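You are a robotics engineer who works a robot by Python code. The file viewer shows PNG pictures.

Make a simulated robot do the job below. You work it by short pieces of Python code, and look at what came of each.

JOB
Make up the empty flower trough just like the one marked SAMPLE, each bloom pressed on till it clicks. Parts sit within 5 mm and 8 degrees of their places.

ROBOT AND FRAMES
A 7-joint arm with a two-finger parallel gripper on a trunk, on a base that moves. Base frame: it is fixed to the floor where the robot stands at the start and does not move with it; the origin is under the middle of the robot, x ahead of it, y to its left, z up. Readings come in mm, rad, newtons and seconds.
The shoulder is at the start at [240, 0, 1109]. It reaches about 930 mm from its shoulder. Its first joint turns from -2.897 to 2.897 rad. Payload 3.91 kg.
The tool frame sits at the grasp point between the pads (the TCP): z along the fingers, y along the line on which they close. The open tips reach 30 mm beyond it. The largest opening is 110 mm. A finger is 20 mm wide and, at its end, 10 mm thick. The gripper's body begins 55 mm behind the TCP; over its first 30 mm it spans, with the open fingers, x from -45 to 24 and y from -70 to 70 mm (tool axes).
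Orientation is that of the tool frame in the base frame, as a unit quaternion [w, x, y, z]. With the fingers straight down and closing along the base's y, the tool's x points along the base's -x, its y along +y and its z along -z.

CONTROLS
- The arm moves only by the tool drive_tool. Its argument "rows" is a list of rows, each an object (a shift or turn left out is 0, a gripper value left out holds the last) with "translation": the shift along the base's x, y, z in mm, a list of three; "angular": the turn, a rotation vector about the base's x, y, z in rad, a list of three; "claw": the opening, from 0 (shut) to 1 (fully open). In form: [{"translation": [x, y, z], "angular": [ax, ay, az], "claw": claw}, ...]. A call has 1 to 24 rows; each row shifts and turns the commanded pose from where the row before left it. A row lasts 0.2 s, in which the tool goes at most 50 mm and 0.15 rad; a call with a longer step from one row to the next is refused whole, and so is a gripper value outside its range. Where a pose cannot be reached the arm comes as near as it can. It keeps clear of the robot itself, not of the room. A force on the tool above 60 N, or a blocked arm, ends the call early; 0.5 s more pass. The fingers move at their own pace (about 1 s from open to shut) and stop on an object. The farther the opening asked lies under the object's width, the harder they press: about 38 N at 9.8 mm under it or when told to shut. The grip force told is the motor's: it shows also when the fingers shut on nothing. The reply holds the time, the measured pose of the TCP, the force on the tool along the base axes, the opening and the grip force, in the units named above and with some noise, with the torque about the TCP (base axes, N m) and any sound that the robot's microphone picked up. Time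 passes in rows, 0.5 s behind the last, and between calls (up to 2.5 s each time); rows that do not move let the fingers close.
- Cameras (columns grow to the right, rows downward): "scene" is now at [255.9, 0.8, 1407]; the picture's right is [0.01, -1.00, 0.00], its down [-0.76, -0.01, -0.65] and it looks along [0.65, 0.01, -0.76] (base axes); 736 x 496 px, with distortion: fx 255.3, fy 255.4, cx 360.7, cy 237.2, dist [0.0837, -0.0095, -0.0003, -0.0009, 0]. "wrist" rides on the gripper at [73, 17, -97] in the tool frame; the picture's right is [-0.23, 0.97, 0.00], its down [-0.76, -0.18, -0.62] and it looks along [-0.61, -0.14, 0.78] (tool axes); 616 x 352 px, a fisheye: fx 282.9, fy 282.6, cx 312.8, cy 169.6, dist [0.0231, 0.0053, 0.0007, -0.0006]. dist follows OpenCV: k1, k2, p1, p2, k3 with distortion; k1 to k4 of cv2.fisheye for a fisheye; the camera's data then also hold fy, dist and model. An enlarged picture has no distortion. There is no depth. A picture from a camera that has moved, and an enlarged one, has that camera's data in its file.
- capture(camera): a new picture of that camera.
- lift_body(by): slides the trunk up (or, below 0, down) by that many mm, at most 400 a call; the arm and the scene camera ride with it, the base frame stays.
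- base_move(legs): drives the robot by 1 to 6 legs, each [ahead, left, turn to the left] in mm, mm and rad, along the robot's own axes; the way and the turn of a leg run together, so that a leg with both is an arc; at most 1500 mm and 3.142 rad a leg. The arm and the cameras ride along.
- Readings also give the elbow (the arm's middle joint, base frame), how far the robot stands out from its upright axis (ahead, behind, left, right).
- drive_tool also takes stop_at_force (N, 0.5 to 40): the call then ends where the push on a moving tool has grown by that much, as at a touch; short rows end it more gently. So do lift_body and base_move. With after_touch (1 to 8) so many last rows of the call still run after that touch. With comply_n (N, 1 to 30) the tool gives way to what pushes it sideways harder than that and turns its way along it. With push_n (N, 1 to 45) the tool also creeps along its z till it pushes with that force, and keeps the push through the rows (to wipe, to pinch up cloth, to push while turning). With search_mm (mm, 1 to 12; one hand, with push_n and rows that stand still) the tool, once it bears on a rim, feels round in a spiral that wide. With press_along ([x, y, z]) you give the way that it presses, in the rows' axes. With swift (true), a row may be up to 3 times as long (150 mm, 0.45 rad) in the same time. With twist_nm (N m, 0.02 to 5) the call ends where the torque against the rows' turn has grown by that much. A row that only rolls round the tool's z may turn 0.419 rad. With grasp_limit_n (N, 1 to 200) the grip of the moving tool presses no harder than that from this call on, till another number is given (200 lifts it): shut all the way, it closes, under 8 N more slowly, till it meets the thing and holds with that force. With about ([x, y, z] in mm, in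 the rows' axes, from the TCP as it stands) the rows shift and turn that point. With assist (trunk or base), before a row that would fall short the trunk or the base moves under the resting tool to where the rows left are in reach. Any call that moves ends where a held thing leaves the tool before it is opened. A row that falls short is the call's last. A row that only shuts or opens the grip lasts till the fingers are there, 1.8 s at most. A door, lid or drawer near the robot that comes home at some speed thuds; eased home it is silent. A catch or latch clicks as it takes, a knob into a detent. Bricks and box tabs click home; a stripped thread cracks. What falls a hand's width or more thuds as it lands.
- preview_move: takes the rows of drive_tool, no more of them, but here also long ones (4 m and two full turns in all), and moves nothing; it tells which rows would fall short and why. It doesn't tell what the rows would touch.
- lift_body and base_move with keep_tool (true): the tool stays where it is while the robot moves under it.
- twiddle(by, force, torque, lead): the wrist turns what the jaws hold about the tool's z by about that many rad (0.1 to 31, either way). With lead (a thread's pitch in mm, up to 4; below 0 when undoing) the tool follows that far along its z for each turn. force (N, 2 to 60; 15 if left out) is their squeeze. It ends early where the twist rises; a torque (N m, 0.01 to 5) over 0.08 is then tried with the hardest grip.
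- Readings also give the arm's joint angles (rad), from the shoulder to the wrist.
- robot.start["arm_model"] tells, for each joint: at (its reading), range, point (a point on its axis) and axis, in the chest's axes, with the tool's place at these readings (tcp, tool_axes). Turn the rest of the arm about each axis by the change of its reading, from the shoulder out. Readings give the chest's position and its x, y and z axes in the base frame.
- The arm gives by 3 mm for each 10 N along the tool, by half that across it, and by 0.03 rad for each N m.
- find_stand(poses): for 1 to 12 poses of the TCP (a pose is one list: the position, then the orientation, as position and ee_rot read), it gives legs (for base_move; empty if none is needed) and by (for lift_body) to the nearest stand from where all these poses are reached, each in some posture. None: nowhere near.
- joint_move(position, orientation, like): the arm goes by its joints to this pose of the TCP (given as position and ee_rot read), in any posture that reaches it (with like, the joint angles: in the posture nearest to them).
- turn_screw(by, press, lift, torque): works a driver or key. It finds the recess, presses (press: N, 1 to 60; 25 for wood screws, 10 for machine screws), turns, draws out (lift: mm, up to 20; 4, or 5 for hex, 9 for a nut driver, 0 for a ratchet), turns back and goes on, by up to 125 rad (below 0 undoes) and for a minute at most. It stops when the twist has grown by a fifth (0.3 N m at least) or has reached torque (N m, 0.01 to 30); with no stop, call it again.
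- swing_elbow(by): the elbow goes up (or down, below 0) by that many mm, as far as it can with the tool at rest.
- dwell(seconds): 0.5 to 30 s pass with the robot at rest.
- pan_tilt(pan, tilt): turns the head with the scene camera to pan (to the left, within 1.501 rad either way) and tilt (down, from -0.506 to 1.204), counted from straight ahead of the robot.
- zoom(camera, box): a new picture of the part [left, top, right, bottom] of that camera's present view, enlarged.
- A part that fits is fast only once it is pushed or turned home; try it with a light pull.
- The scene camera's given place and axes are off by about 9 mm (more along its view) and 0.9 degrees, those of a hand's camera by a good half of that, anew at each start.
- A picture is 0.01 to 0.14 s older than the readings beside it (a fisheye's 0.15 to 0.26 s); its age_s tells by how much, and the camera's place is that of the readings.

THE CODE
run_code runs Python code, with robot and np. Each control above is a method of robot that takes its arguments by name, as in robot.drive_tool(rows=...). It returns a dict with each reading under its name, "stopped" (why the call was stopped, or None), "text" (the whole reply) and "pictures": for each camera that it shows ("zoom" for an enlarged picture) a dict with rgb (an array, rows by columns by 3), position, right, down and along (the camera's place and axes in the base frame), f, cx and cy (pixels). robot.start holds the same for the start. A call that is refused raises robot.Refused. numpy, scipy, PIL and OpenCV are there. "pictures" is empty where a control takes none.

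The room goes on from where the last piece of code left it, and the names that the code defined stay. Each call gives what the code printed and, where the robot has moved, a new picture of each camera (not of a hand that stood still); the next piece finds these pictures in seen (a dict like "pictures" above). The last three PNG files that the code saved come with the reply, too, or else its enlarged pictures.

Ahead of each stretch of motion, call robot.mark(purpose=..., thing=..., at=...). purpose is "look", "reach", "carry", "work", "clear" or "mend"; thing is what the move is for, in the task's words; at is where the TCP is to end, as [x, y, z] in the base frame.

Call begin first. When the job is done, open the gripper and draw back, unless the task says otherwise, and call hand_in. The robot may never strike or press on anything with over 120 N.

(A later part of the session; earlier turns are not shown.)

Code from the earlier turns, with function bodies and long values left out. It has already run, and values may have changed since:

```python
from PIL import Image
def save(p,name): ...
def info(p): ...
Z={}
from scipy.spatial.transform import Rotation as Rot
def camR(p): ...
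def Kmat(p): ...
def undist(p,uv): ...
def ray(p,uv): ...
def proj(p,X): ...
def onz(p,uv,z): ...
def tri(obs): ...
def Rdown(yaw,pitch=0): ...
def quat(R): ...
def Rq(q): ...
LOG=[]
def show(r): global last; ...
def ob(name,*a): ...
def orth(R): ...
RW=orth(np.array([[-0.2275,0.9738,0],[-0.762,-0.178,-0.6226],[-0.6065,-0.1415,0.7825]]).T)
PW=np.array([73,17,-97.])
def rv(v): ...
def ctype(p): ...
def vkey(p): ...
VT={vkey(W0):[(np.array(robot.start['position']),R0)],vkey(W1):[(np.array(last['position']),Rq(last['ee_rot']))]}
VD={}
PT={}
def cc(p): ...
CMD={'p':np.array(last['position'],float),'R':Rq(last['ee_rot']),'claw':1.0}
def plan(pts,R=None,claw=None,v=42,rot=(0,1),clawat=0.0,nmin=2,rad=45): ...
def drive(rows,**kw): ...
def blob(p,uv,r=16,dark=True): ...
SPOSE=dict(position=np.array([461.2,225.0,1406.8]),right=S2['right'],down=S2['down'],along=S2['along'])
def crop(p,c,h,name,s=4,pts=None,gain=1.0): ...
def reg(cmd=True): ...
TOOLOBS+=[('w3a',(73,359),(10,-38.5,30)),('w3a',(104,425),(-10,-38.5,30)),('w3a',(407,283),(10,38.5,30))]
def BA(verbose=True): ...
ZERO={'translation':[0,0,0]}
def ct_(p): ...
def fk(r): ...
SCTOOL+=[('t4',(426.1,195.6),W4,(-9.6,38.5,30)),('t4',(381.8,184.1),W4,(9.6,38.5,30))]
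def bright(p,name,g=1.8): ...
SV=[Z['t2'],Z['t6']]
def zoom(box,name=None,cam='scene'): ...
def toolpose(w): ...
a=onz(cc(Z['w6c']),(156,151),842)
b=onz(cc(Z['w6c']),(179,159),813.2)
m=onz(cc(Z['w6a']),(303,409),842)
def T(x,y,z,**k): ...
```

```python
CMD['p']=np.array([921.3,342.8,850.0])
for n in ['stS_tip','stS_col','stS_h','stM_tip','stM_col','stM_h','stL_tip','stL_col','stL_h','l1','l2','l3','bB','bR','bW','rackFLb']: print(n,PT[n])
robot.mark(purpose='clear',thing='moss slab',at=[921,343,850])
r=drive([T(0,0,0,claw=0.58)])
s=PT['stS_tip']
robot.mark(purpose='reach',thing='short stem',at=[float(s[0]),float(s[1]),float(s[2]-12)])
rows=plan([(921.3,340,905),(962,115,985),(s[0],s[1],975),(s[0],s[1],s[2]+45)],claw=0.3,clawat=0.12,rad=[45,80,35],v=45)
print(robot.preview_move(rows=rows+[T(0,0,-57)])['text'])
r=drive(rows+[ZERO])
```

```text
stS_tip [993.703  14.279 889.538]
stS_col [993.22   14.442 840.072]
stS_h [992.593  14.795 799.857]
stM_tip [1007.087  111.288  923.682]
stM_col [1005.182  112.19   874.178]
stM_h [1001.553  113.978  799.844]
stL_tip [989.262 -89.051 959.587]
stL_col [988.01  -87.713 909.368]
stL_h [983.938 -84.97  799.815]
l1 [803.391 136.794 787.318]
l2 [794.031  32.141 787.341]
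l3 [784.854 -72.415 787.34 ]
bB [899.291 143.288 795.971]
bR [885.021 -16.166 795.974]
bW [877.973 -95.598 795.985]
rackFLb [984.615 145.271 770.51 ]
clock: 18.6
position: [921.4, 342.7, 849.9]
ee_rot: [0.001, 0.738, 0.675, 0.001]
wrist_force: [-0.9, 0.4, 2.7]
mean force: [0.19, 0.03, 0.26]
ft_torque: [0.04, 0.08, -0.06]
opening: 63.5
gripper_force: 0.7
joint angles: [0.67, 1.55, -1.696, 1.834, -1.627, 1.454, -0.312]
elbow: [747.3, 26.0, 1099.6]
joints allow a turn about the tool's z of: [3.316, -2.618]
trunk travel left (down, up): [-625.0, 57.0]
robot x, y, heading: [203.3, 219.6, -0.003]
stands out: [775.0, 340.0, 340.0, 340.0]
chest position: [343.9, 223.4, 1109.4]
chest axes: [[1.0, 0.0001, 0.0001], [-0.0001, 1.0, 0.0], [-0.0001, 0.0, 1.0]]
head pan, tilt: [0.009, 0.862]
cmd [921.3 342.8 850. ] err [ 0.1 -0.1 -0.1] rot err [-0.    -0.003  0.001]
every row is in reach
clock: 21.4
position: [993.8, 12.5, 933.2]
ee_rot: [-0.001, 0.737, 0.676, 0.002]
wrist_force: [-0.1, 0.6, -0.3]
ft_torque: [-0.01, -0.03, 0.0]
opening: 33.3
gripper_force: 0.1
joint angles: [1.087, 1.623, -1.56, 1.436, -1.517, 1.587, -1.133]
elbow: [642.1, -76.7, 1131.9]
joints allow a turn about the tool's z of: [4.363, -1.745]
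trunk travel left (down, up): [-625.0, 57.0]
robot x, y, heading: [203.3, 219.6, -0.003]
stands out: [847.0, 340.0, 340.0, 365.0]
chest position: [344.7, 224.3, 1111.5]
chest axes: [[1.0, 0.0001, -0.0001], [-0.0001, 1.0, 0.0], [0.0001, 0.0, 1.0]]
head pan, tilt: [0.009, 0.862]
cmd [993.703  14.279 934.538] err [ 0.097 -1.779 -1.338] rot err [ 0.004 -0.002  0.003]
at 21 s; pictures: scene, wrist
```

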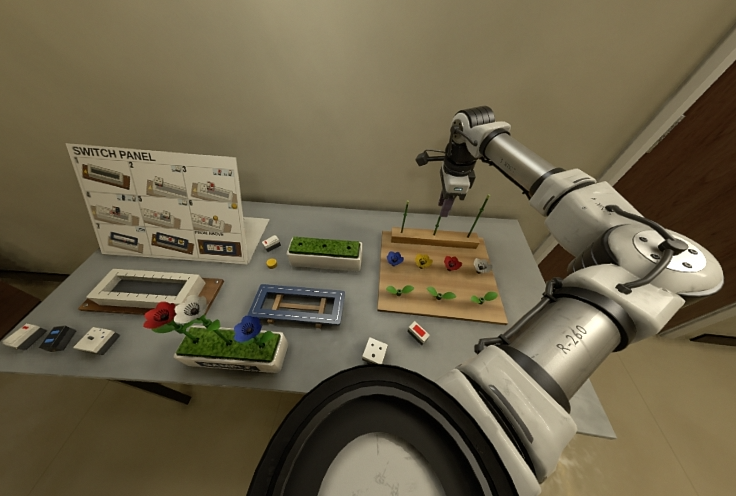

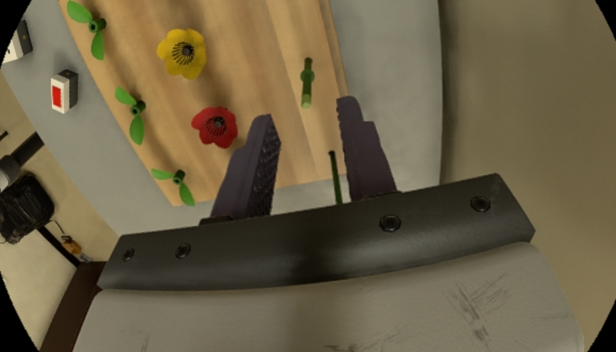

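```python
def reg():
    w=robot.capture(camera='wrist')['pictures']['wrist'];RT=camR(w)@RW.T
    print('tool from cam',w['position']-RT@PW,'reading',last['position'],'cmd',CMD['p'],'fk',fk(last)[0],'rot',Rot.from_matrix(RT@CMD['R'].T).as_rotvec());return w
W8=reg()
p=zoom([230,40,400,210],'w8a',cam='wrist')
p=zoom([30,0,250,260],'w8b',cam='wrist')
p=zoom([280,215,370,278],'t8')
```

```text
tool from cam [992.534  12.377 933.384] reading [993.8, 12.5, 933.2] cmd [993.703  14.279 934.538] fk [993.442  13.56  933.776] rot [0.003 0.001 0.002]
at 21 s; pictures: 090_zoom.png, 091_zoom.png, 092_zoom.png
```

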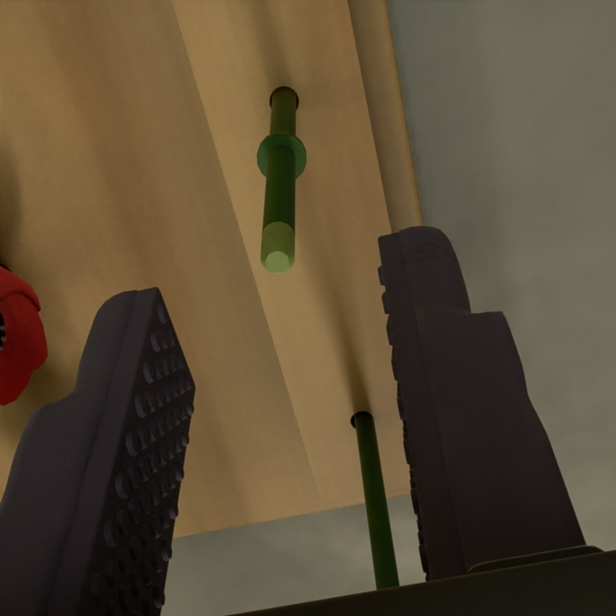

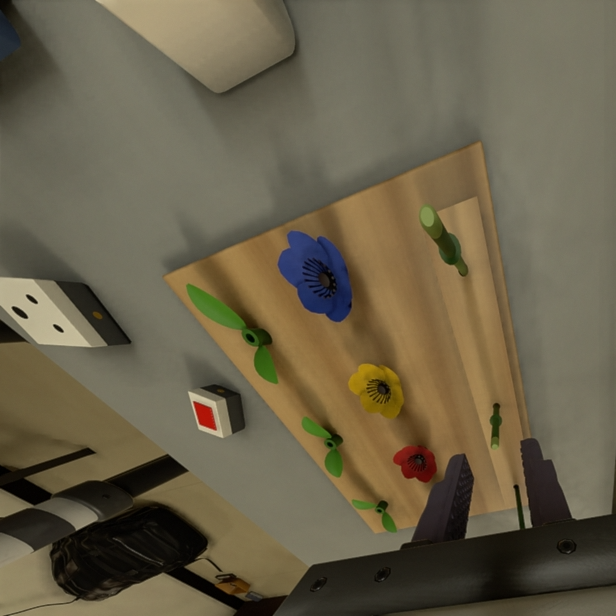

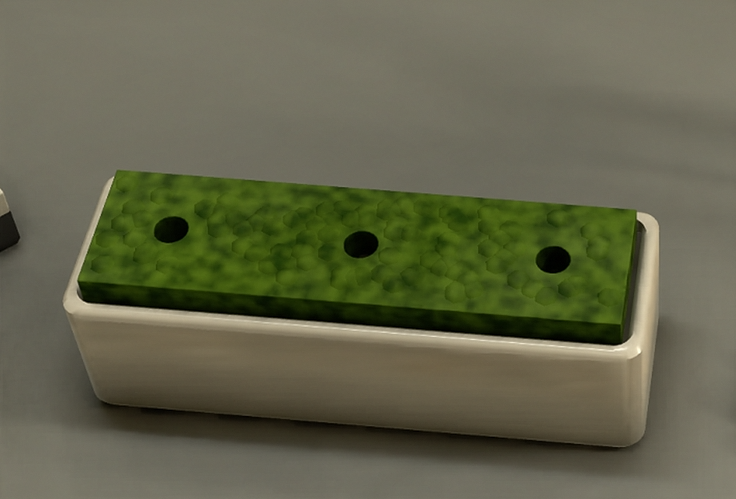

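```python
TOOLOBS+=[('w8a',(158,287),(10,-16.6,30)),('w8a',(196,386),(-10,-16.6,30)),('w8a',(378,237),(10,16.6,30))]
TOOLOBS=[(k,uv,(np.sign(X[0])*9.7,X[1]+np.sign(X[1])*0.7,30)) for k,uv,X in TOOLOBS]
SCTOOL=[(k,uv,w,(np.sign(X[0])*9.7,X[1]+np.sign(X[1])*0.7,30)) for k,uv,w,X in SCTOOL]
ob('stS_tip','w8a',(277,262));ob('stS_col','w8a',(282,157));ob('stS_h','w8a',(284,100));ob('stL_h','w8a',(361,420))
ob('stM_tip','w8b',(428,216));ob('rackBL','w8b',(476,197));ob('l1','w8b',(251,338));ob('l1L','w8b',(187,284));ob('l1R','w8b',(277,384));ob('bB','w8b',(324,279))
ob('tH1','w6c',(179,159),'w7c',(166,149))
p=zoom([110,10,250,160],'w8c',cam='wrist');bright(p,'a.png',1.5)
p=zoom([425,175,485,240],'s8');bright(p,'b.png',1.5)
p=zoom([378,245,510,315],'b8');save(p,'c.png')
BA()
for n in ['stS_tip','stS_col','stS_h','stM_tip','stM_col','stM_h','stL_tip','stL_col','stL_h','l1','l2','l3','bB','bR','bW','rackFLb','tH1','tH2','tH3']: print(n,PT[n])
for k,v in VD.items(): print(np.array(k),v*[1,1,1,1e3,1e3,1e3])
P,RT=toolpose(W8);print(P,[RT.T@(PT[n]-P) for n in ['stS_tip','stS_col','stS_h']])
```

```text
cost 76.26598384930159 scene [-9.349  3.825 12.729  0.781 -4.11   2.54 ] +- [1.571 1.734 1.222 2.157 2.019 1.692]
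wrist [ 4.187  4.342 -2.86  -3.255 -9.231  7.734] +- [0.464 0.408 0.508 2.198 2.361 2.202]
rms 0.45931736886384333 [(('s_lB_R', 'w2c'), 1.6), (('s_hB', 'w2c'), 1.5), (('s_lB_L', 'w1'), 1.5), (('s_lR_L', 's1'), 1.4), (('s_lW_R', 'w2c'), 1.4), (('s_mFR', 'w1'), 1.3)] [0.348 0.106 0.082 0.453 0.168 0.301 0.482 0.089 0.224 0.117 0.072 0.294 0.404] [0.745 0.413 0.848 0.992 0.81  0.464]
stS_tip [992.347  14.492 888.241]
stS_col [992.388  14.793 838.394]
stS_h [992.048  14.895 798.126]
stM_tip [1005.471  110.966  923.067]
stM_col [1004.415  112.13   873.022]
stM_h [1001.394  114.194  798.144]
stL_tip [988.096 -89.289 957.664]
stL_col [986.885 -87.767 907.457]
stL_h [982.671 -84.459 798.087]
l1 [803.185 137.358 785.69 ]
l2 [793.369  32.784 785.722]
l3 [783.786 -71.608 785.702]
bB [899.066 143.668 794.445]
bR [884.055 -15.637 794.434]
bW [876.654 -94.903 794.433]
rackFLb [984.475 145.641 768.948]
tH1 [927.187 413.731 813.874]
tH2 [921.055 344.216 813.835]
tH3 [914.657 274.768 813.794]
[ 255.9    0.8 1407. ] [-0.016  0.216  0.237  0.697  0.628 -0.079]
[ 461.9  226.1 1406.7] [ 0.227  0.123 -0.128  0.286  0.075 -0.59 ]
[ 431.4  655.3 1232.9] [-0.927 -2.095  0.344 -2.852  0.775 -5.02 ]
[ 225.9  429.4 1233.4] [ 0.489  0.702  0.527  1.848 -2.973  1.814]
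[ 461.2  225.  1406.8] [-0.1   -0.017 -0.022 -0.155  0.112  0.115]
[1005.7  411.8 1063.8] [-1.541  0.946 -0.733  1.863  0.553 -0.043]
[1096.4  401.2  938.9] [-0.1    0.001 -0.419  0.114 -0.007 -0.056]
[1105.8  481.6  892.9] [-0.143 -0.017  0.013 -0.004  0.131 -0.027]
[1015.9   83.3 1030.6] [ 0.089 -0.113  0.498 -0.155  0.174 -0.118]
[ 460.3  224.5 1407.2] [-0.035 -0.01  -0.051 -0.097 -0.12   0.117]
[944.3 415.3 962.8] [ 0.884  0.232 -0.082  0.21  -0.584 -0.018]
[944.6 414.4 946.6] [-0.192 -0.153  0.025 -0.125  0.158  0.016]
[992.598  12.252 933.897] [array([ 2.071, -0.395, 45.663]), array([ 2.224, -0.324, 95.511]), array([  2.173,  -0.627, 135.779])]
at 21 s; pictures: a.png, b.png, c.png
```

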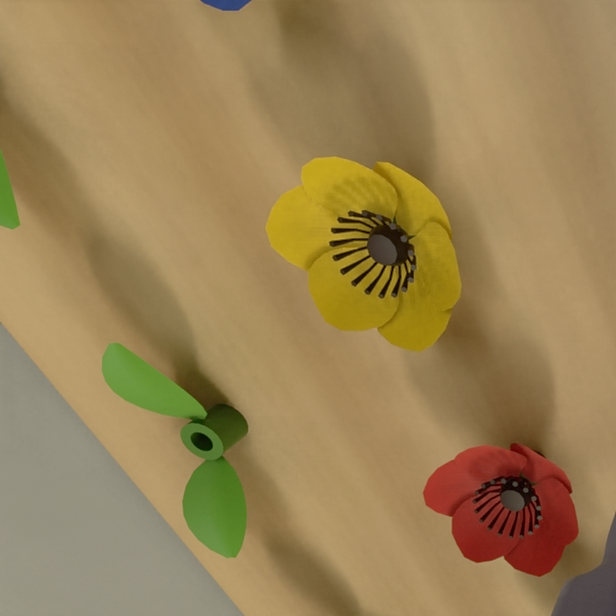

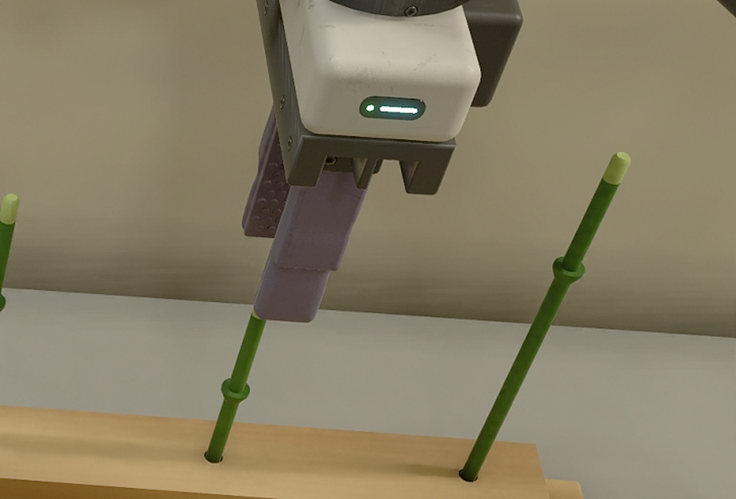

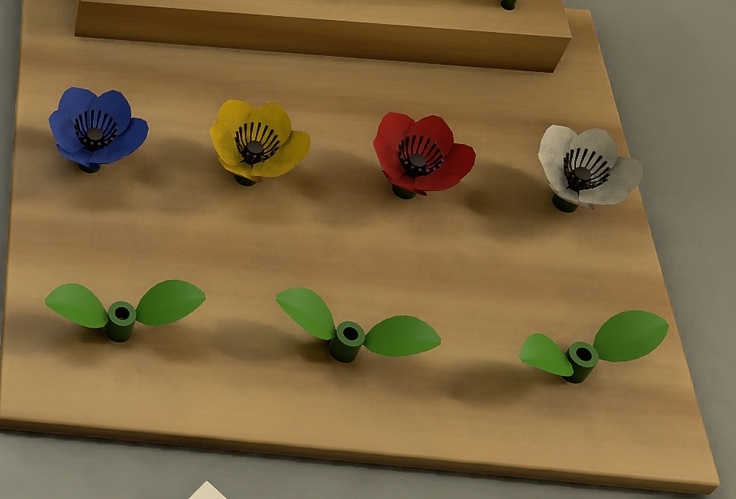

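```python
ob('l2','w8c',(202,441));ob('l2R','w8c',(233,558));ob('bY','w8c',(382,249));ob('bR','w8c',(511,501))
c=CMD['p'].copy()
robot.mark(purpose='reach',thing='short stem',at=[992.4,14.6,877])
r=drive(plan([(c[0]-0.3,c[1]+1.8,c[2]-57)],v=22)+[T(0,0,0,claw=0.0)],grasp_limit_n=25)
```

```text
clock: 24.2
position: [994.4, 16.2, 877.3]
ee_rot: [-0.001, 0.737, 0.676, 0.002]
wrist_force: [-0.4, -0.6, 0.8]
ft_torque: [0.0, 0.01, 0.0]
opening: 5.1
gripper_force: 38.1
joint angles: [1.082, 1.555, -1.627, 1.438, -1.578, 1.511, -1.127]
elbow: [642.3, -75.6, 1102.4]
joints allow a turn about the tool's z of: [4.189, -1.745]
trunk travel left (down, up): [-625.0, 57.0]
robot x, y, heading: [203.3, 219.6, -0.003]
stands out: [847.0, 340.0, 340.0, 363.0]
chest position: [344.7, 224.3, 1111.5]
chest axes: [[1.0, 0.0001, 0.0], [-0.0001, 1.0, 0.0], [0.0, 0.0, 1.0]]
head pan, tilt: [0.009, 0.862]
cmd [993.403  16.079 877.538] err [ 0.997  0.121 -0.238] rot err [ 0.004 -0.002  0.003]
at 24 s; pictures: scene, wrist
```

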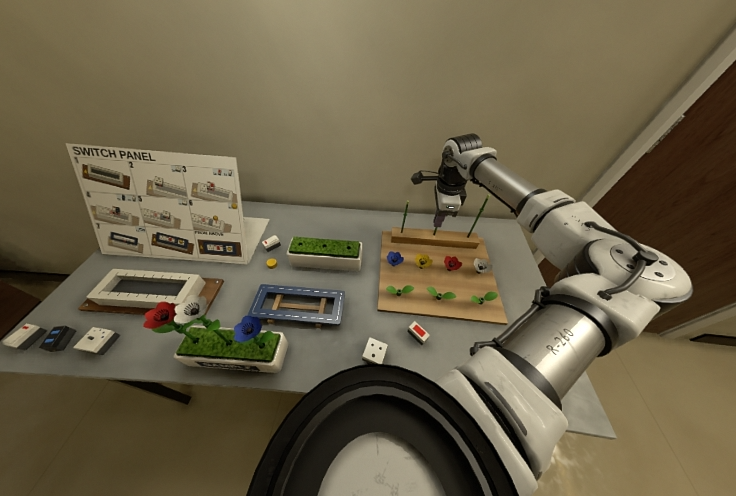

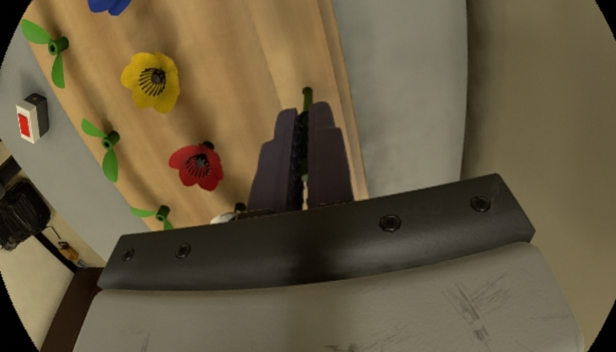

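```python
W9=reg()
p=zoom([250,50,380,200],'w9a',cam='wrist');bright(p,'a.png',1.6)
p=zoom([420,185,470,240],'s9');bright(p,'b.png',1.5)
```

```text
tool from cam [992.633  14.258 877.221] reading [994.4, 16.2, 877.3] cmd [993.403  16.079 877.538] fk [994.274  15.914 877.781] rot [ 0.001 -0.001  0.002]
at 24 s; pictures: a.png, b.png
```

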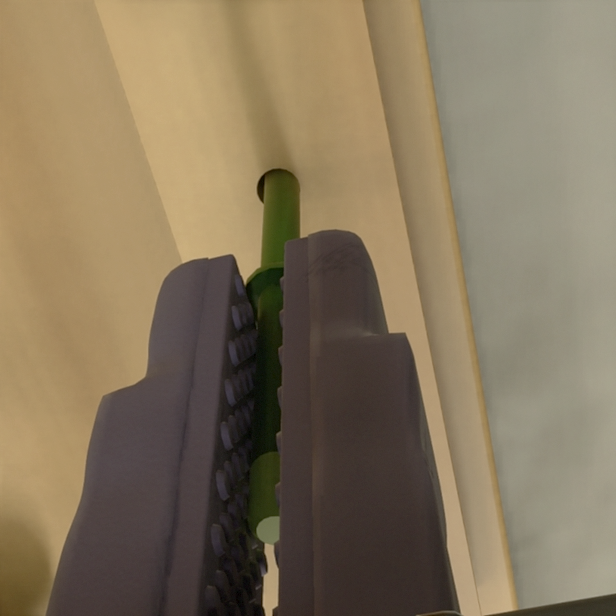

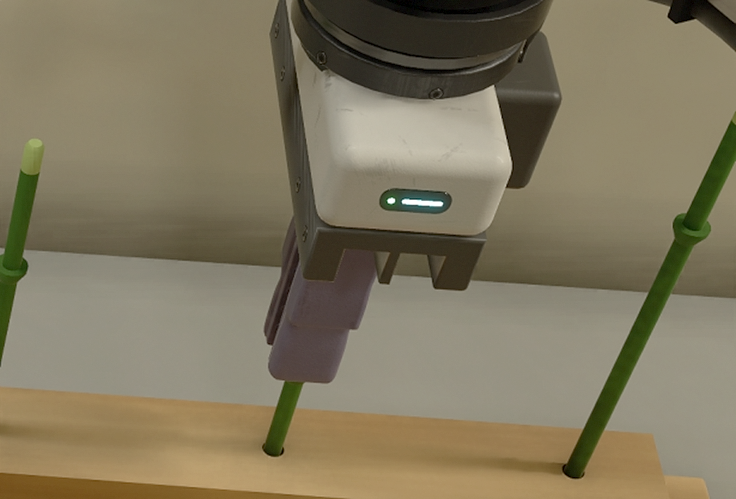

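```python
c=CMD['p'].copy();h=PT['tH3']
robot.mark(purpose='carry',thing='short stem',at=[float(h[0]),float(h[1]),884])
r=drive(plan([(c[0],c[1],965),(h[0]+0.7,h[1]+0.3,968),(h[0]+0.7,h[1]+0.3,948)],v=36,rad=[48,30])+[ZERO])
```

```text
clock: 27.1
position: [915.6, 274.6, 948.8]
ee_rot: [0.001, 0.738, 0.675, 0.001]
wrist_force: [0.4, 0.4, 0.3]
ft_torque: [0.01, -0.01, -0.02]
opening: 5.1
gripper_force: 23.4
joint angles: [0.845, 1.681, -1.539, 1.902, -1.457, 1.562, -0.422]
elbow: [707.5, -18.8, 1152.1]
joints allow a turn about the tool's z of: [3.491, -2.443]
trunk travel left (down, up): [-625.0, 57.0]
robot x, y, heading: [203.3, 219.6, -0.003]
stands out: [769.0, 340.0, 340.0, 340.0]
chest position: [344.6, 224.3, 1111.4]
chest axes: [[1.0, 0.0001, 0.0001], [-0.0001, 1.0, 0.0], [-0.0001, 0.0, 1.0]]
head pan, tilt: [0.009, 0.862]
cmd [915.357 275.068 948.   ] err [ 0.243 -0.468  0.8  ] rot err [-0.    -0.003  0.001]
at 27 s; pictures: scene, wrist
```

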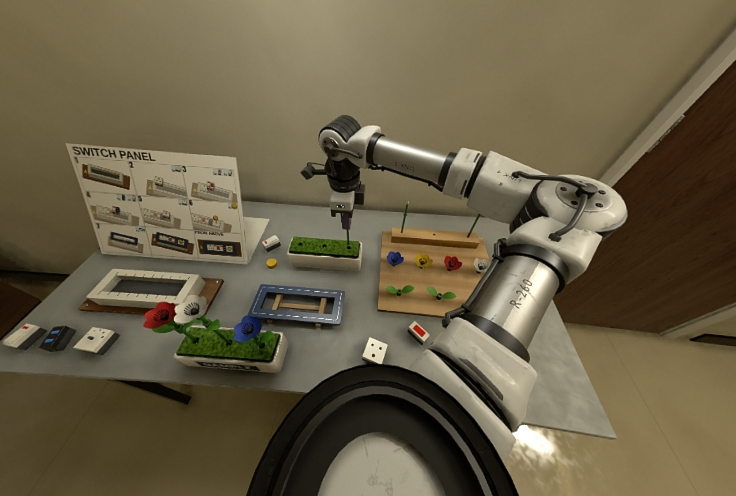

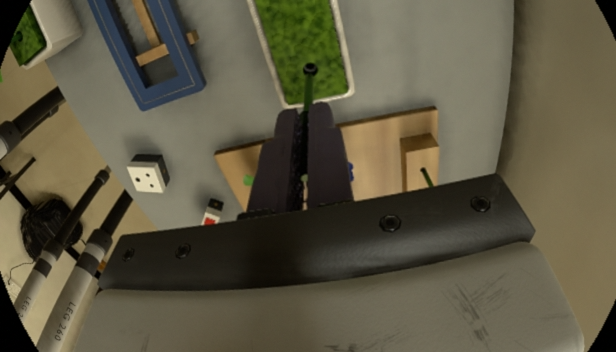

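```python
W10=reg()
p=zoom([255,10,365,120],'w10a',cam='wrist');bright(p,'a.png',1.8)
p=zoom([320,220,372,262],'s10');bright(p,'b.png',1.6)
p=zoom([220,0,400,60],'w10c',cam='wrist');bright(p,'c.png',1.8)
```

```text
tool from cam [914.979 276.677 948.292] reading [915.6, 274.6, 948.8] cmd [915.357 275.068 948.   ] fk [915.909 277.26  949.108] rot [-0.002 -0.003  0.002]
at 27 s; pictures: a.png, b.png, c.png
```

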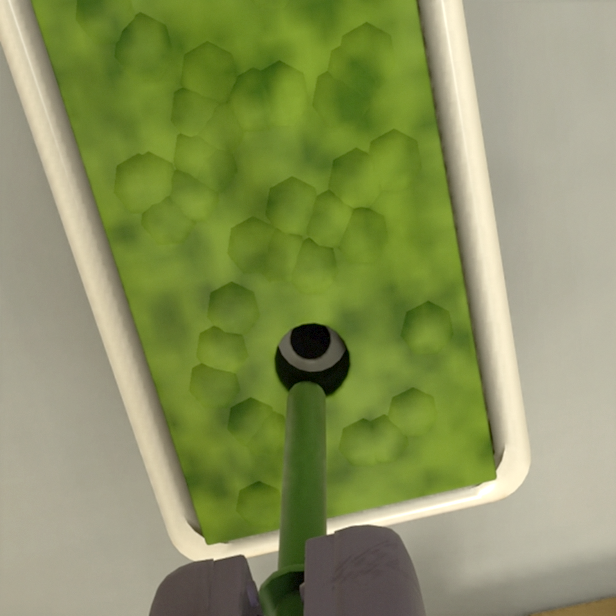

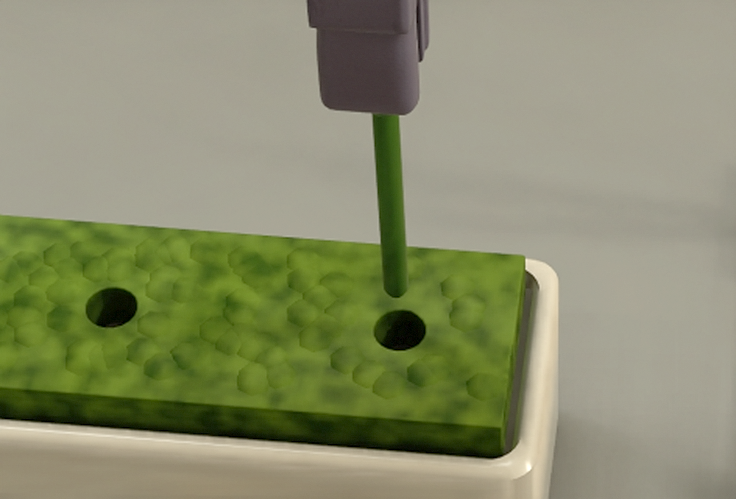

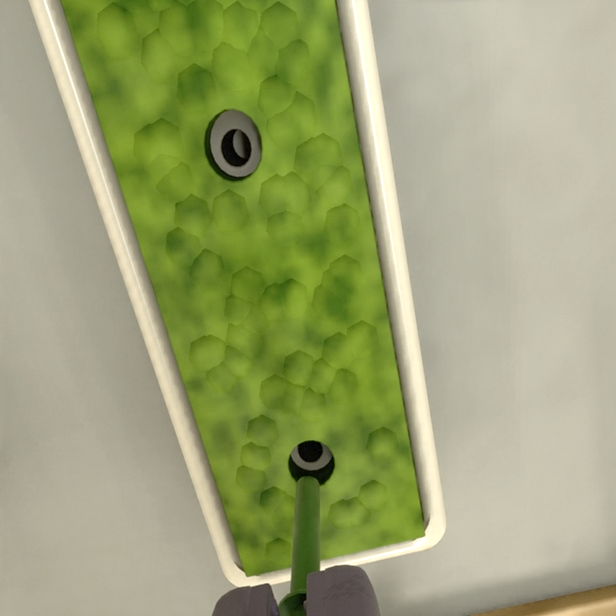

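```python
w=cc(Z['w10a']);s=cc(Z['s10'])
e=tri([(w,(306.5,400)),(s,(395,285))]);mh=tri([(w,(312.5,361)),(s,(400,330))]);print('end',e,'moss hole',mh)
th=onz(w,(310,341),mh[0][2]-13);print('trough hole',th,PT['tH3'], onz(cc(Z['w10c']),(235.5,148),th[2]),PT['tH2'])
print('wrist only end',onz(w,(306.5,400),e[0][2]),'moss',onz(w,(312.5,361),mh[0][2]))
P,RT=toolpose(W10);print(RT.T@(e[0]-P),onz(ct_(Z['w9a']),(268,529),-11))
```

```text
end (array([914.933, 275.38 , 845.204]), [0.2, 0.2]) moss hole (array([915.694, 274.991, 827.227]), [0.17, 0.17])
trough hole [914.965 274.086 814.227] [914.657 274.768 813.794] [921.256 343.703 814.227] [921.055 344.216 813.835]
wrist only end [915.006 275.181 845.204] moss [915.755 274.824 827.227]
[ -1.102  -0.211 103.089] [ -3.901  -1.233 -11.   ]
at 27 s; pictures: none, as the robot has not moved
```

```python
def drive(rows,**kw):
    p0=CMD['p'].copy();R0_=CMD['R'].copy()
    r=robot.drive_tool(rows=rows,**kw)
    pts=[p0]
    for row in rows:
        CMD['p']=CMD['p']+np.array(row.get('translation',[0,0,0]));CMD['R']=rv(row.get('angular',[0,0,0]))@CMD['R'];CMD['claw']=row.get('claw',CMD['claw']);pts.append(CMD['p'].copy())
    global last
    last=r;LOG.append({k:v for k,v in r.items() if k!='pictures'})
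    print('\n'.join(l for l in r['text'].split('\n') if not l.startswith(('trunk','robot x','stands','chest','head','joints allow'))))
    if r['stopped']:
        w=robot.capture(camera='wrist')['pictures']['wrist'];P=(w['position']-camR(w)@RW.T@PW+np.array(r['position']))/2
        best=None
        for a,b in zip(pts[:-1],pts[1:]):
            t=np.clip((P-a)@(b-a)/max((b-a)@(b-a),1e-9),0,1);q=a+t*(b-a)
            if best is None or np.linalg.norm(q-P)<np.linalg.norm(best-P): best=q
        CMD['p']=best
    print('cmd',CMD['p'],'err',np.array(r['position'])-CMD['p'],'rot err',Rot.from_matrix(Rq(r['ee_rot'])@CMD['R'].T).as_rotvec())
    return r
r=drive([T(0,-1,-10),T(0,0,-12),T(0,0,-4),T(0,0,-3),T(0,0,-3),T(0,0,-4),T(0,0,-20),T(0,0,-3),T(0,0,-2),T(0,0,-2),T(0,0,-2),T(0,0,-2),T(0,0,-2)],stop_at_force=5)
```

```text
clock: 29.4
position: [915.4, 274.0, 919.6]
ee_rot: [0.001, 0.738, 0.675, 0.001]
wrist_force: [-0.2, -1.0, 0.9]
ft_torque: [0.0, -0.03, 0.01]
opening: 5.1
gripper_force: 23.5
joint angles: [0.848, 1.648, -1.592, 1.909, -1.508, 1.525, -0.424]
elbow: [706.0, -23.6, 1139.6]
stopped in row 6: the force on the tool changed by as much as was asked; the commanded pose now lies on the row's line, as far along as the tool got
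cmd [915.357 274.068 918.826] err [ 0.043 -0.068  0.774] rot err [-0.    -0.003  0.001]
at 29 s; pictures: scene, wrist
```

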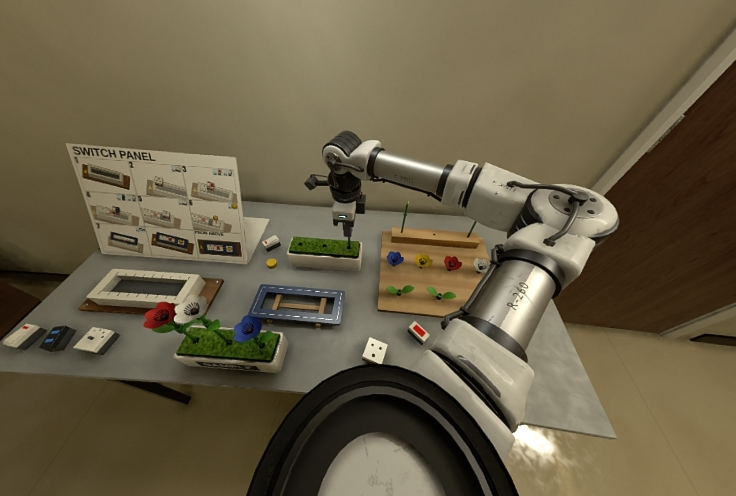

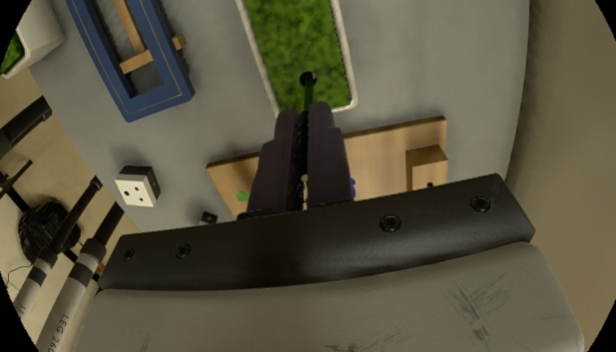

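```python
W11=reg()
p=zoom([280,50,340,110],'w11a',cam='wrist');Image.fromarray((255*(p['rgb']/255.)**0.45).astype(np.uint8)).save('a.png')
p=zoom([320,220,372,262],'s11');bright(p,'b.png',1.6)
print(proj(cc(Z['w11a']),[th,mh[0]]),proj(ct_(Z['w11a']),[[-1.1,-0.2,103.1]]),Z['w11a']['f'])
```

```text
tool from cam [916.182 272.963 918.052] reading [915.4, 274.0, 919.6] cmd [915.357 274.068 918.826] fk [916.104 274.528 919.336] rot [-0.001 -0.002  0.   ]
[[280.685 268.465]
 [282.563 309.683]] [[301.556 291.859]] 2297.9
at 29 s; pictures: a.png, b.png
```

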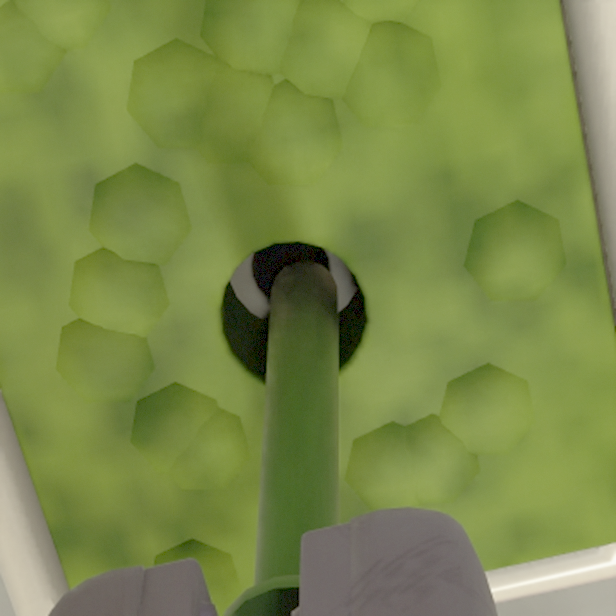

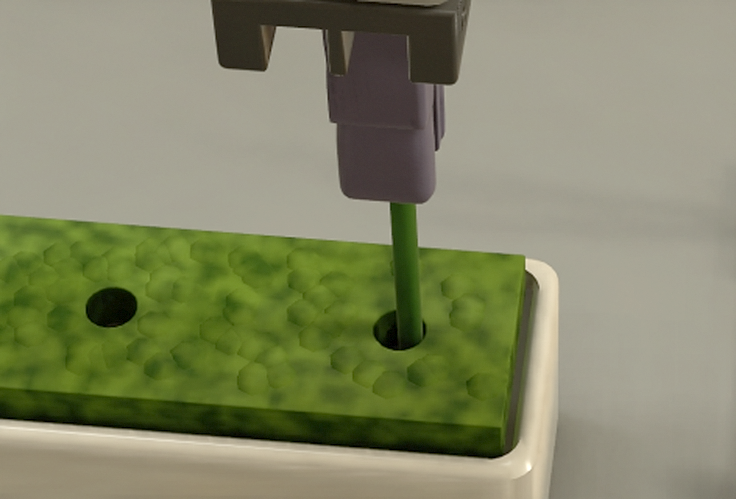

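```python
r=drive([T(-0.9,1.5,0.3),T(0,0,-1),T(0,0,-2),T(0,0,-3),T(0,0,-21),T(0,0,-3),T(0,0,-2),T(0,0,-2),T(0,0,-2),T(0,0,-2),T(0,0,-2)],stop_at_force=5)
```

```text
clock: 32.9
position: [914.4, 276.4, 881.9]
ee_rot: [0.002, 0.738, 0.675, 0.002]
wrist_force: [0.3, -0.2, 0.3]
ft_torque: [0.01, -0.07, 0.04]
opening: 5.1
gripper_force: 23.5
joint angles: [0.841, 1.607, -1.656, 1.913, -1.569, 1.477, -0.412]
elbow: [712.1, -22.5, 1120.5]
stopped in row 11: the force on the tool changed by as much as was asked; the commanded pose now lies on the row's line, as far along as the tool got
cmd [914.457 275.568 882.084] err [-0.057  0.832 -0.184] rot err [-0.    -0.006  0.001]
at 33 s; pictures: scene, wrist
```

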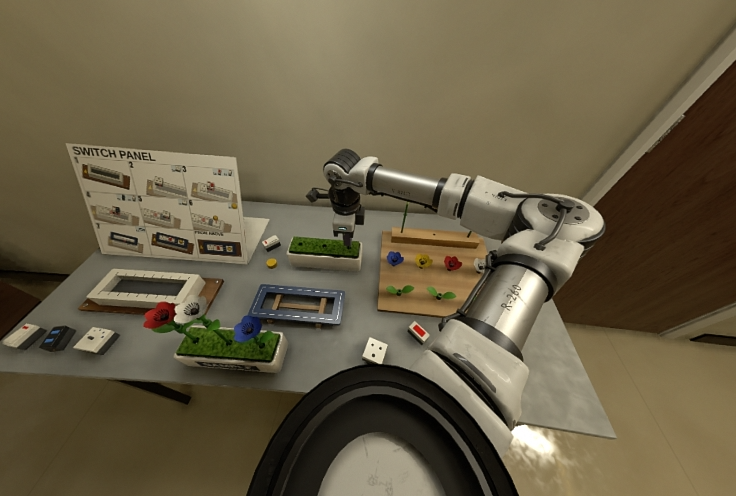

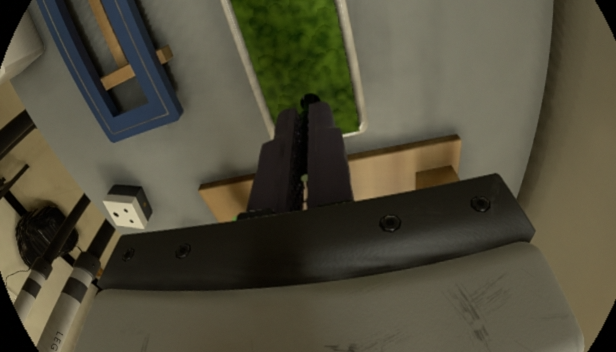

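```python
BA(False)
def yawof(a,b): d=PT[a]-PT[b];return np.arctan2(-d[0],d[1])
for a,b in [('l1L','l1R'),('l2L','l2R'),('l3L','l3R'),('s_lB_L','s_lB_R'),('s_lW_L','s_lW_R'),('s_lR_L','s_lR_R'),('s_hR','s_hB'),('tH1','tH3')]: print(a,np.degrees(yawof(a,b)),np.linalg.norm(PT[a]-PT[b]),PT[a][2],PT[b][2])
for k in 'BWR': print(k,PT['s_l'+k]-PT['s_h'+k],PT['s_b'+k]-PT['s_h'+k])
HOLE3=CMD['p'].copy()
robot.mark(purpose='clear',thing='short stem',at=[914,275,882])
r=drive([T(0,0,0,claw=0.28)])
c=CMD['p'].copy();l=PT['l1']
robot.mark(purpose='reach',thing='leaf pair for the short stem',at=[float(l[0]),float(l[1]),803])
r=drive(plan([(c[0],c[1],950),(l[0]+0.5,l[1],900),(l[0]+0.5,l[1],830)],Rdown(yawof('l1L','l1R')-np.pi/2),v=38,rad=[28,50])+[ZERO,ZERO])
```

```text
l1L 1.5884330175664403 74.0937642753813 798.5045902392144 799.4150773360474
l2L -16.346365591851537 73.93748293755553 799.3790935487349 798.2424921507421
l3L 13.180226351211386 73.45507294764278 798.6111942781572 798.7378441400692
s_lB_L 5.046169901410328 74.79496354922753 877.9669447508782 879.7527555873448
s_lW_L -24.331600497824294 73.56295335781468 947.8479155604126 947.8793482245128
s_lR_L 10.989579579137011 74.30139592492468 912.5818191110201 912.4981348833747
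s_hR -5.400934550700117 140.02254061170808 828.5364946307108 828.5634218110263
tH1 -5.156138495384968 139.53787574013504 813.85854241506 813.772830608632
B [ 0.597  0.077 36.055] [ 1.295  0.399 84.01 ]
W [  1.212   0.197 105.202] [  1.344   0.213 154.196]
R [ 1.049  0.168 71.088] [  0.98    0.772 119.73 ]
clock: 33.6
position: [912.8, 276.9, 883.6]
ee_rot: [0.0, 0.738, 0.675, -0.001]
wrist_force: [-0.5, 1.2, -0.4]
mean force: [0.74, -0.35, 0.19]
ft_torque: [0.01, -0.01, 0.01]
opening: 31.2
gripper_force: 0.0
joint angles: [0.843, 1.607, -1.656, 1.915, -1.566, 1.478, -0.412]
elbow: [712.1, -22.5, 1120.5]
cmd [914.457 275.568 882.084] err [-1.657  1.332  1.516] rot err [-0.001  0.001  0.001]
clock: 36.1
position: [803.6, 137.6, 829.3]
ee_rot: [-0.001, 0.698, 0.716, 0.0]
wrist_force: [-0.4, 0.0, -0.4]
mean force: [-0.1, 0.13, -0.51]
ft_torque: [-0.03, -0.01, 0.01]
opening: 31.2
gripper_force: 0.0
joint angles: [1.347, 1.557, -1.785, 2.239, -1.714, 1.41, -0.691]
elbow: [556.0, -120.7, 1098.0]
cmd [803.834 137.344 830.   ] err [-0.234  0.256 -0.7  ] rot err [ 0.001  0.001 -0.002]
at 36 s; pictures: scene, wrist
```

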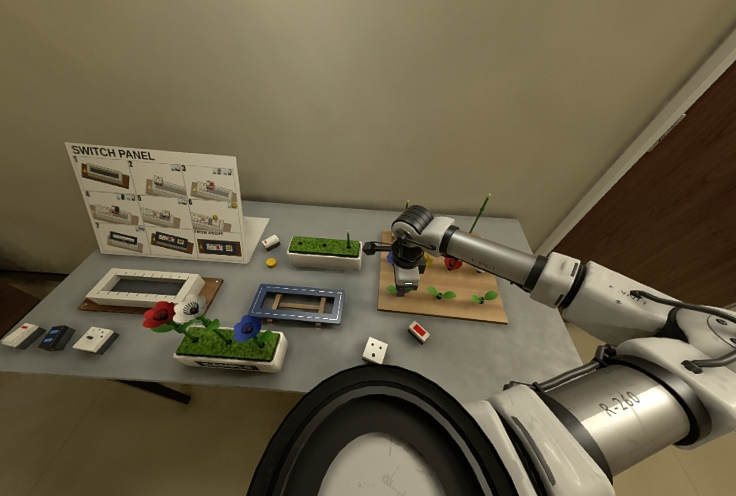

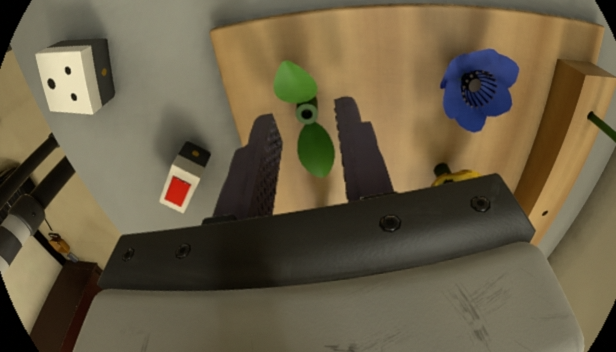

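```python
W12=reg()
p=zoom([230,20,390,180],'w12a',cam='wrist');bright(p,'a.png',1.5)
p=zoom([320,212,372,262],'s12');bright(p,'b.png',1.6)
p=zoom([375,10,495,130],'w12c',cam='wrist');bright(p,'c.png',1.5)
```

```text
tool from cam [804.078 137.761 828.761] reading [803.6, 137.6, 829.3] cmd [803.834 137.344 830.   ] fk [804.476 138.088 829.362] rot [ 0.001 -0.    -0.004]
at 36 s; pictures: a.png, b.png, c.png
```

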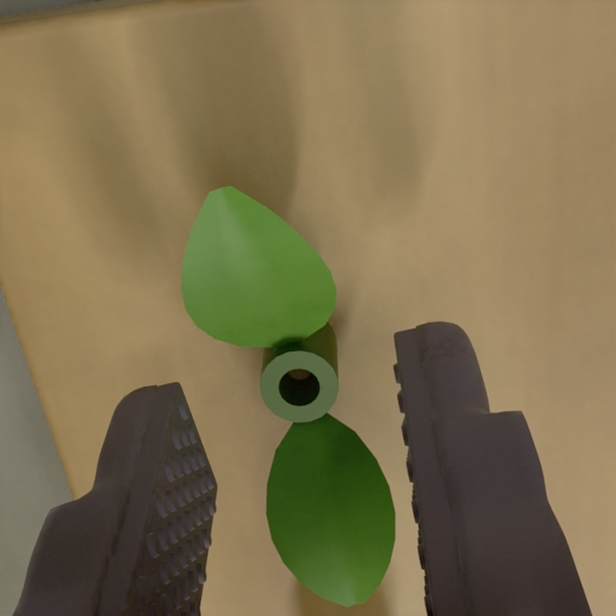

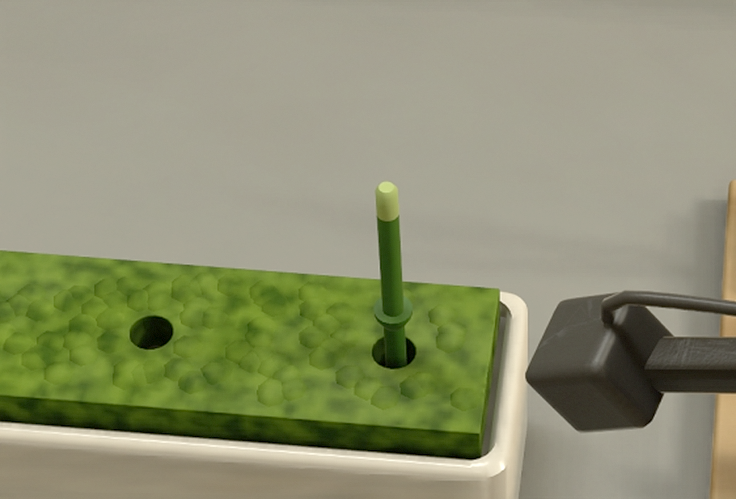

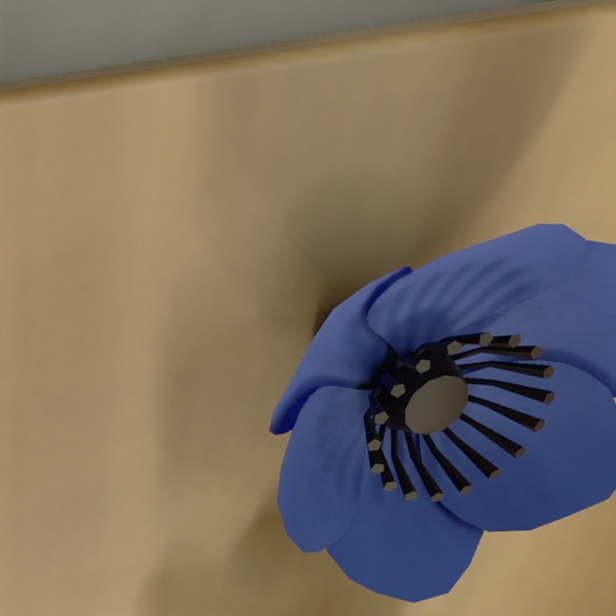

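```python
ob('l1','w12a',(299.5,386.5));ob('l1L','w12a',(221,188));ob('l1R','w12a',(354,606));ob('bB','w12c',(436,404))
p=zoom([425,35,535,145],'w12d',cam='wrist');bright(p,'c.png',1.5)
BA()
P,RT=toolpose(W12);print(P,[RT.T@(PT[n]-P) for n in ['l1','l1L','l1R']],PT['l1'],PT['bB'])
q=ct_(Z['w12a']);z=(RT.T@(PT['l1']-P))[2]
print('OD',np.linalg.norm(onz(q,(260,386),z)-onz(q,(339,386),z)),'ID',np.linalg.norm(onz(q,(279,386),z)-onz(q,(320,386),z)))
for k,v in VD.items(): print(np.array(k),v*[1,1,1,1e3,1e3,1e3])
def onx(p,uv,x):
    o,d=ray(p,uv);return o+d*(x-o[0])/d[0]
s=cc(Z['s12']);print(onx(s,(386,187),914.7),onx(s,(393,311),914.7),onx(s,(394,352),915.5))
```

```text
cost 80.92508599892162 scene [-8.091  2.514 12.912 -0.313 -5.451  1.228] +- [1.38  1.573 1.142 2.046 1.856 1.572]
wrist [  4.426   4.138  -2.848  -4.377 -10.266   5.244] +- [0.422 0.386 0.488 2.041 2.113 1.758]
rms 0.45491592512745477 [(('s_lB_R', 'w2c'), 1.7), (('s_lW_R', 'w2c'), 1.6), (('s_hB', 'w2c'), 1.6), (('s_lB_L', 'w1'), 1.5), (('s_lR_L', 's1'), 1.4), (('s_lB_L', 's0b'), 1.3)] [0.293 0.064 0.216 0.311 0.179 0.286 0.504 0.156 0.277 0.096 0.056 0.274 0.422] [0.692 0.354 0.756 0.955 0.85  0.498]
[803.844 138.125 828.439] [array([-1.237, -0.591, 41.787]), array([35.579, -1.412, 28.577]), array([-38.554,  -0.06 ,  28.615])] [803.278 136.911 786.651] [898.995 143.209 795.719]
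OD 12.985495751789305 ID 6.739307701598863
[ 255.9    0.8 1407. ] [0.258 0.055 0.135 0.515 0.136 0.085]
[ 461.9  226.1 1406.7] [ 0.146  0.187 -0.025  0.193  0.161 -0.661]
[ 431.4  655.3 1232.9] [-0.967 -2.257  0.503 -2.868  1.096 -5.818]
[ 225.9  429.4 1233.4] [ 0.539  0.547  0.574  1.449 -3.346  1.396]
[ 461.2  225.  1406.8] [-0.1   -0.017 -0.022 -0.155  0.112  0.115]
[1005.7  411.8 1063.8] [-1.297  0.872 -0.583  1.277 -0.231  0.305]
[1096.4  401.2  938.9] [-0.014 -0.017 -0.393  0.08  -0.107 -0.004]
[1105.8  481.6  892.9] [-0.188 -0.025  0.057 -0.028  0.171 -0.036]
[1015.9   83.3 1030.6] [ 0.153 -0.143  0.894 -0.261  0.248 -0.019]
[ 460.3  224.5 1407.2] [-0.06   0.002 -0.047 -0.053 -0.042  0.123]
[944.3 415.3 962.8] [ 0.973  0.124 -0.088  0.115 -0.61  -0.007]
[944.6 414.4 946.6] [-0.148 -0.271  0.018 -0.214  0.123  0.027]
[819.3 211.1 925.8] [-0.206  0.328 -0.299  0.373  0.281 -0.006]
[914.7   274.135 898.533] [914.7   274.404 847.25 ] [915.5   274.948 827.939]
at 36 s; pictures: c.png
```

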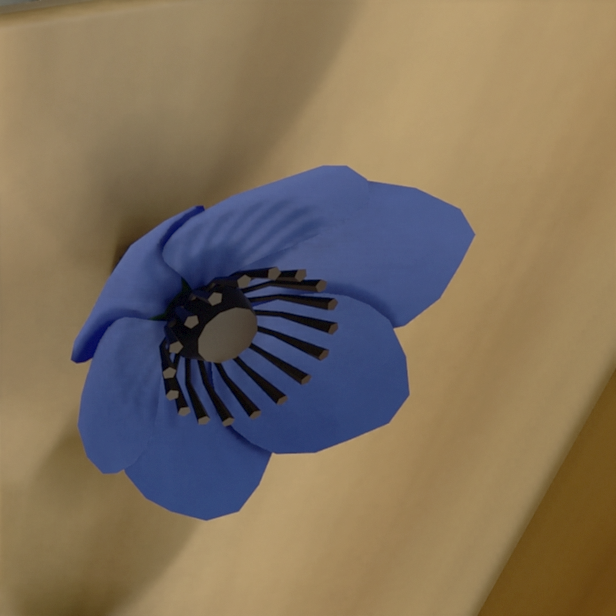

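```python
c=CMD['p'].copy()
r=drive(plan([(c[0]-0.4,c[1]-0.9,c[2]-24.5)],v=14)+[T(0,0,0,claw=0.0)],grasp_limit_n=20)
if 10<r['opening']<15:
    c=CMD['p'].copy()
    robot.mark(purpose='carry',thing='leaf pair for the short stem',at=[914.5,274.5,883])
    r=drive(plan([(c[0],c[1],850),(c[0]+35,c[1]+45,965),(903,266,962),(903,266,946)],Rdown(np.radians(5.3)-np.pi/2),v=36,rad=[22,60,20],rot=(0.2,0.9))+[ZERO,ZERO])
```

```text
clock: 38.2
position: [803.1, 136.2, 806.8]
ee_rot: [-0.001, 0.698, 0.716, 0.0]
wrist_force: [0.0, 0.3, 2.3]
ft_torque: [0.01, -0.03, -0.02]
opening: 11.9
gripper_force: 19.6
joint angles: [1.346, 1.532, -1.84, 2.224, -1.768, 1.381, -0.693]
elbow: [557.5, -119.5, 1085.6]
cmd [803.434 136.444 805.5  ] err [-0.334 -0.244  1.3  ] rot err [ 0.001  0.001 -0.002]
clock: 40.7
position: [902.5, 265.2, 948.2]
ee_rot: [0.0, 0.673, 0.739, -0.001]
wrist_force: [-0.3, 0.4, -0.1]
mean force: [0.55, 0.11, -0.56]
ft_torque: [-0.04, 0.0, -0.02]
opening: 11.8
gripper_force: 18.9
joint angles: [0.888, 1.698, -1.552, 1.953, -1.447, 1.543, -0.599]
elbow: [698.0, -31.2, 1157.1]
cmd [903. 266. 946.] err [-0.5 -0.8  2.2] rot err [-0.001  0.001  0.001]
at 41 s; pictures: scene, wrist
```

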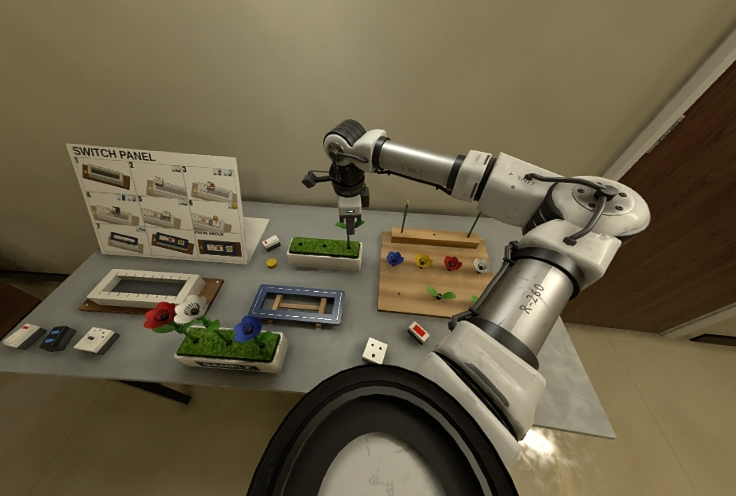

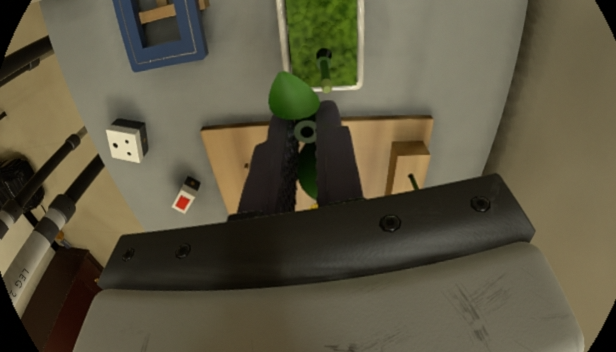

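```python
W13=reg()
p=zoom([245,40,395,190],'w13a',cam='wrist');bright(p,'a.png',1.8)
p=zoom([320,205,372,255],'s13');bright(p,'b.png',1.6)
```

```text
tool from cam [900.563 266.513 946.681] reading [902.5, 265.2, 948.2] cmd [903. 266. 946.] fk [902.387 266.627 946.949] rot [-0.002  0.    -0.001]
at 41 s; pictures: a.png, b.png
```

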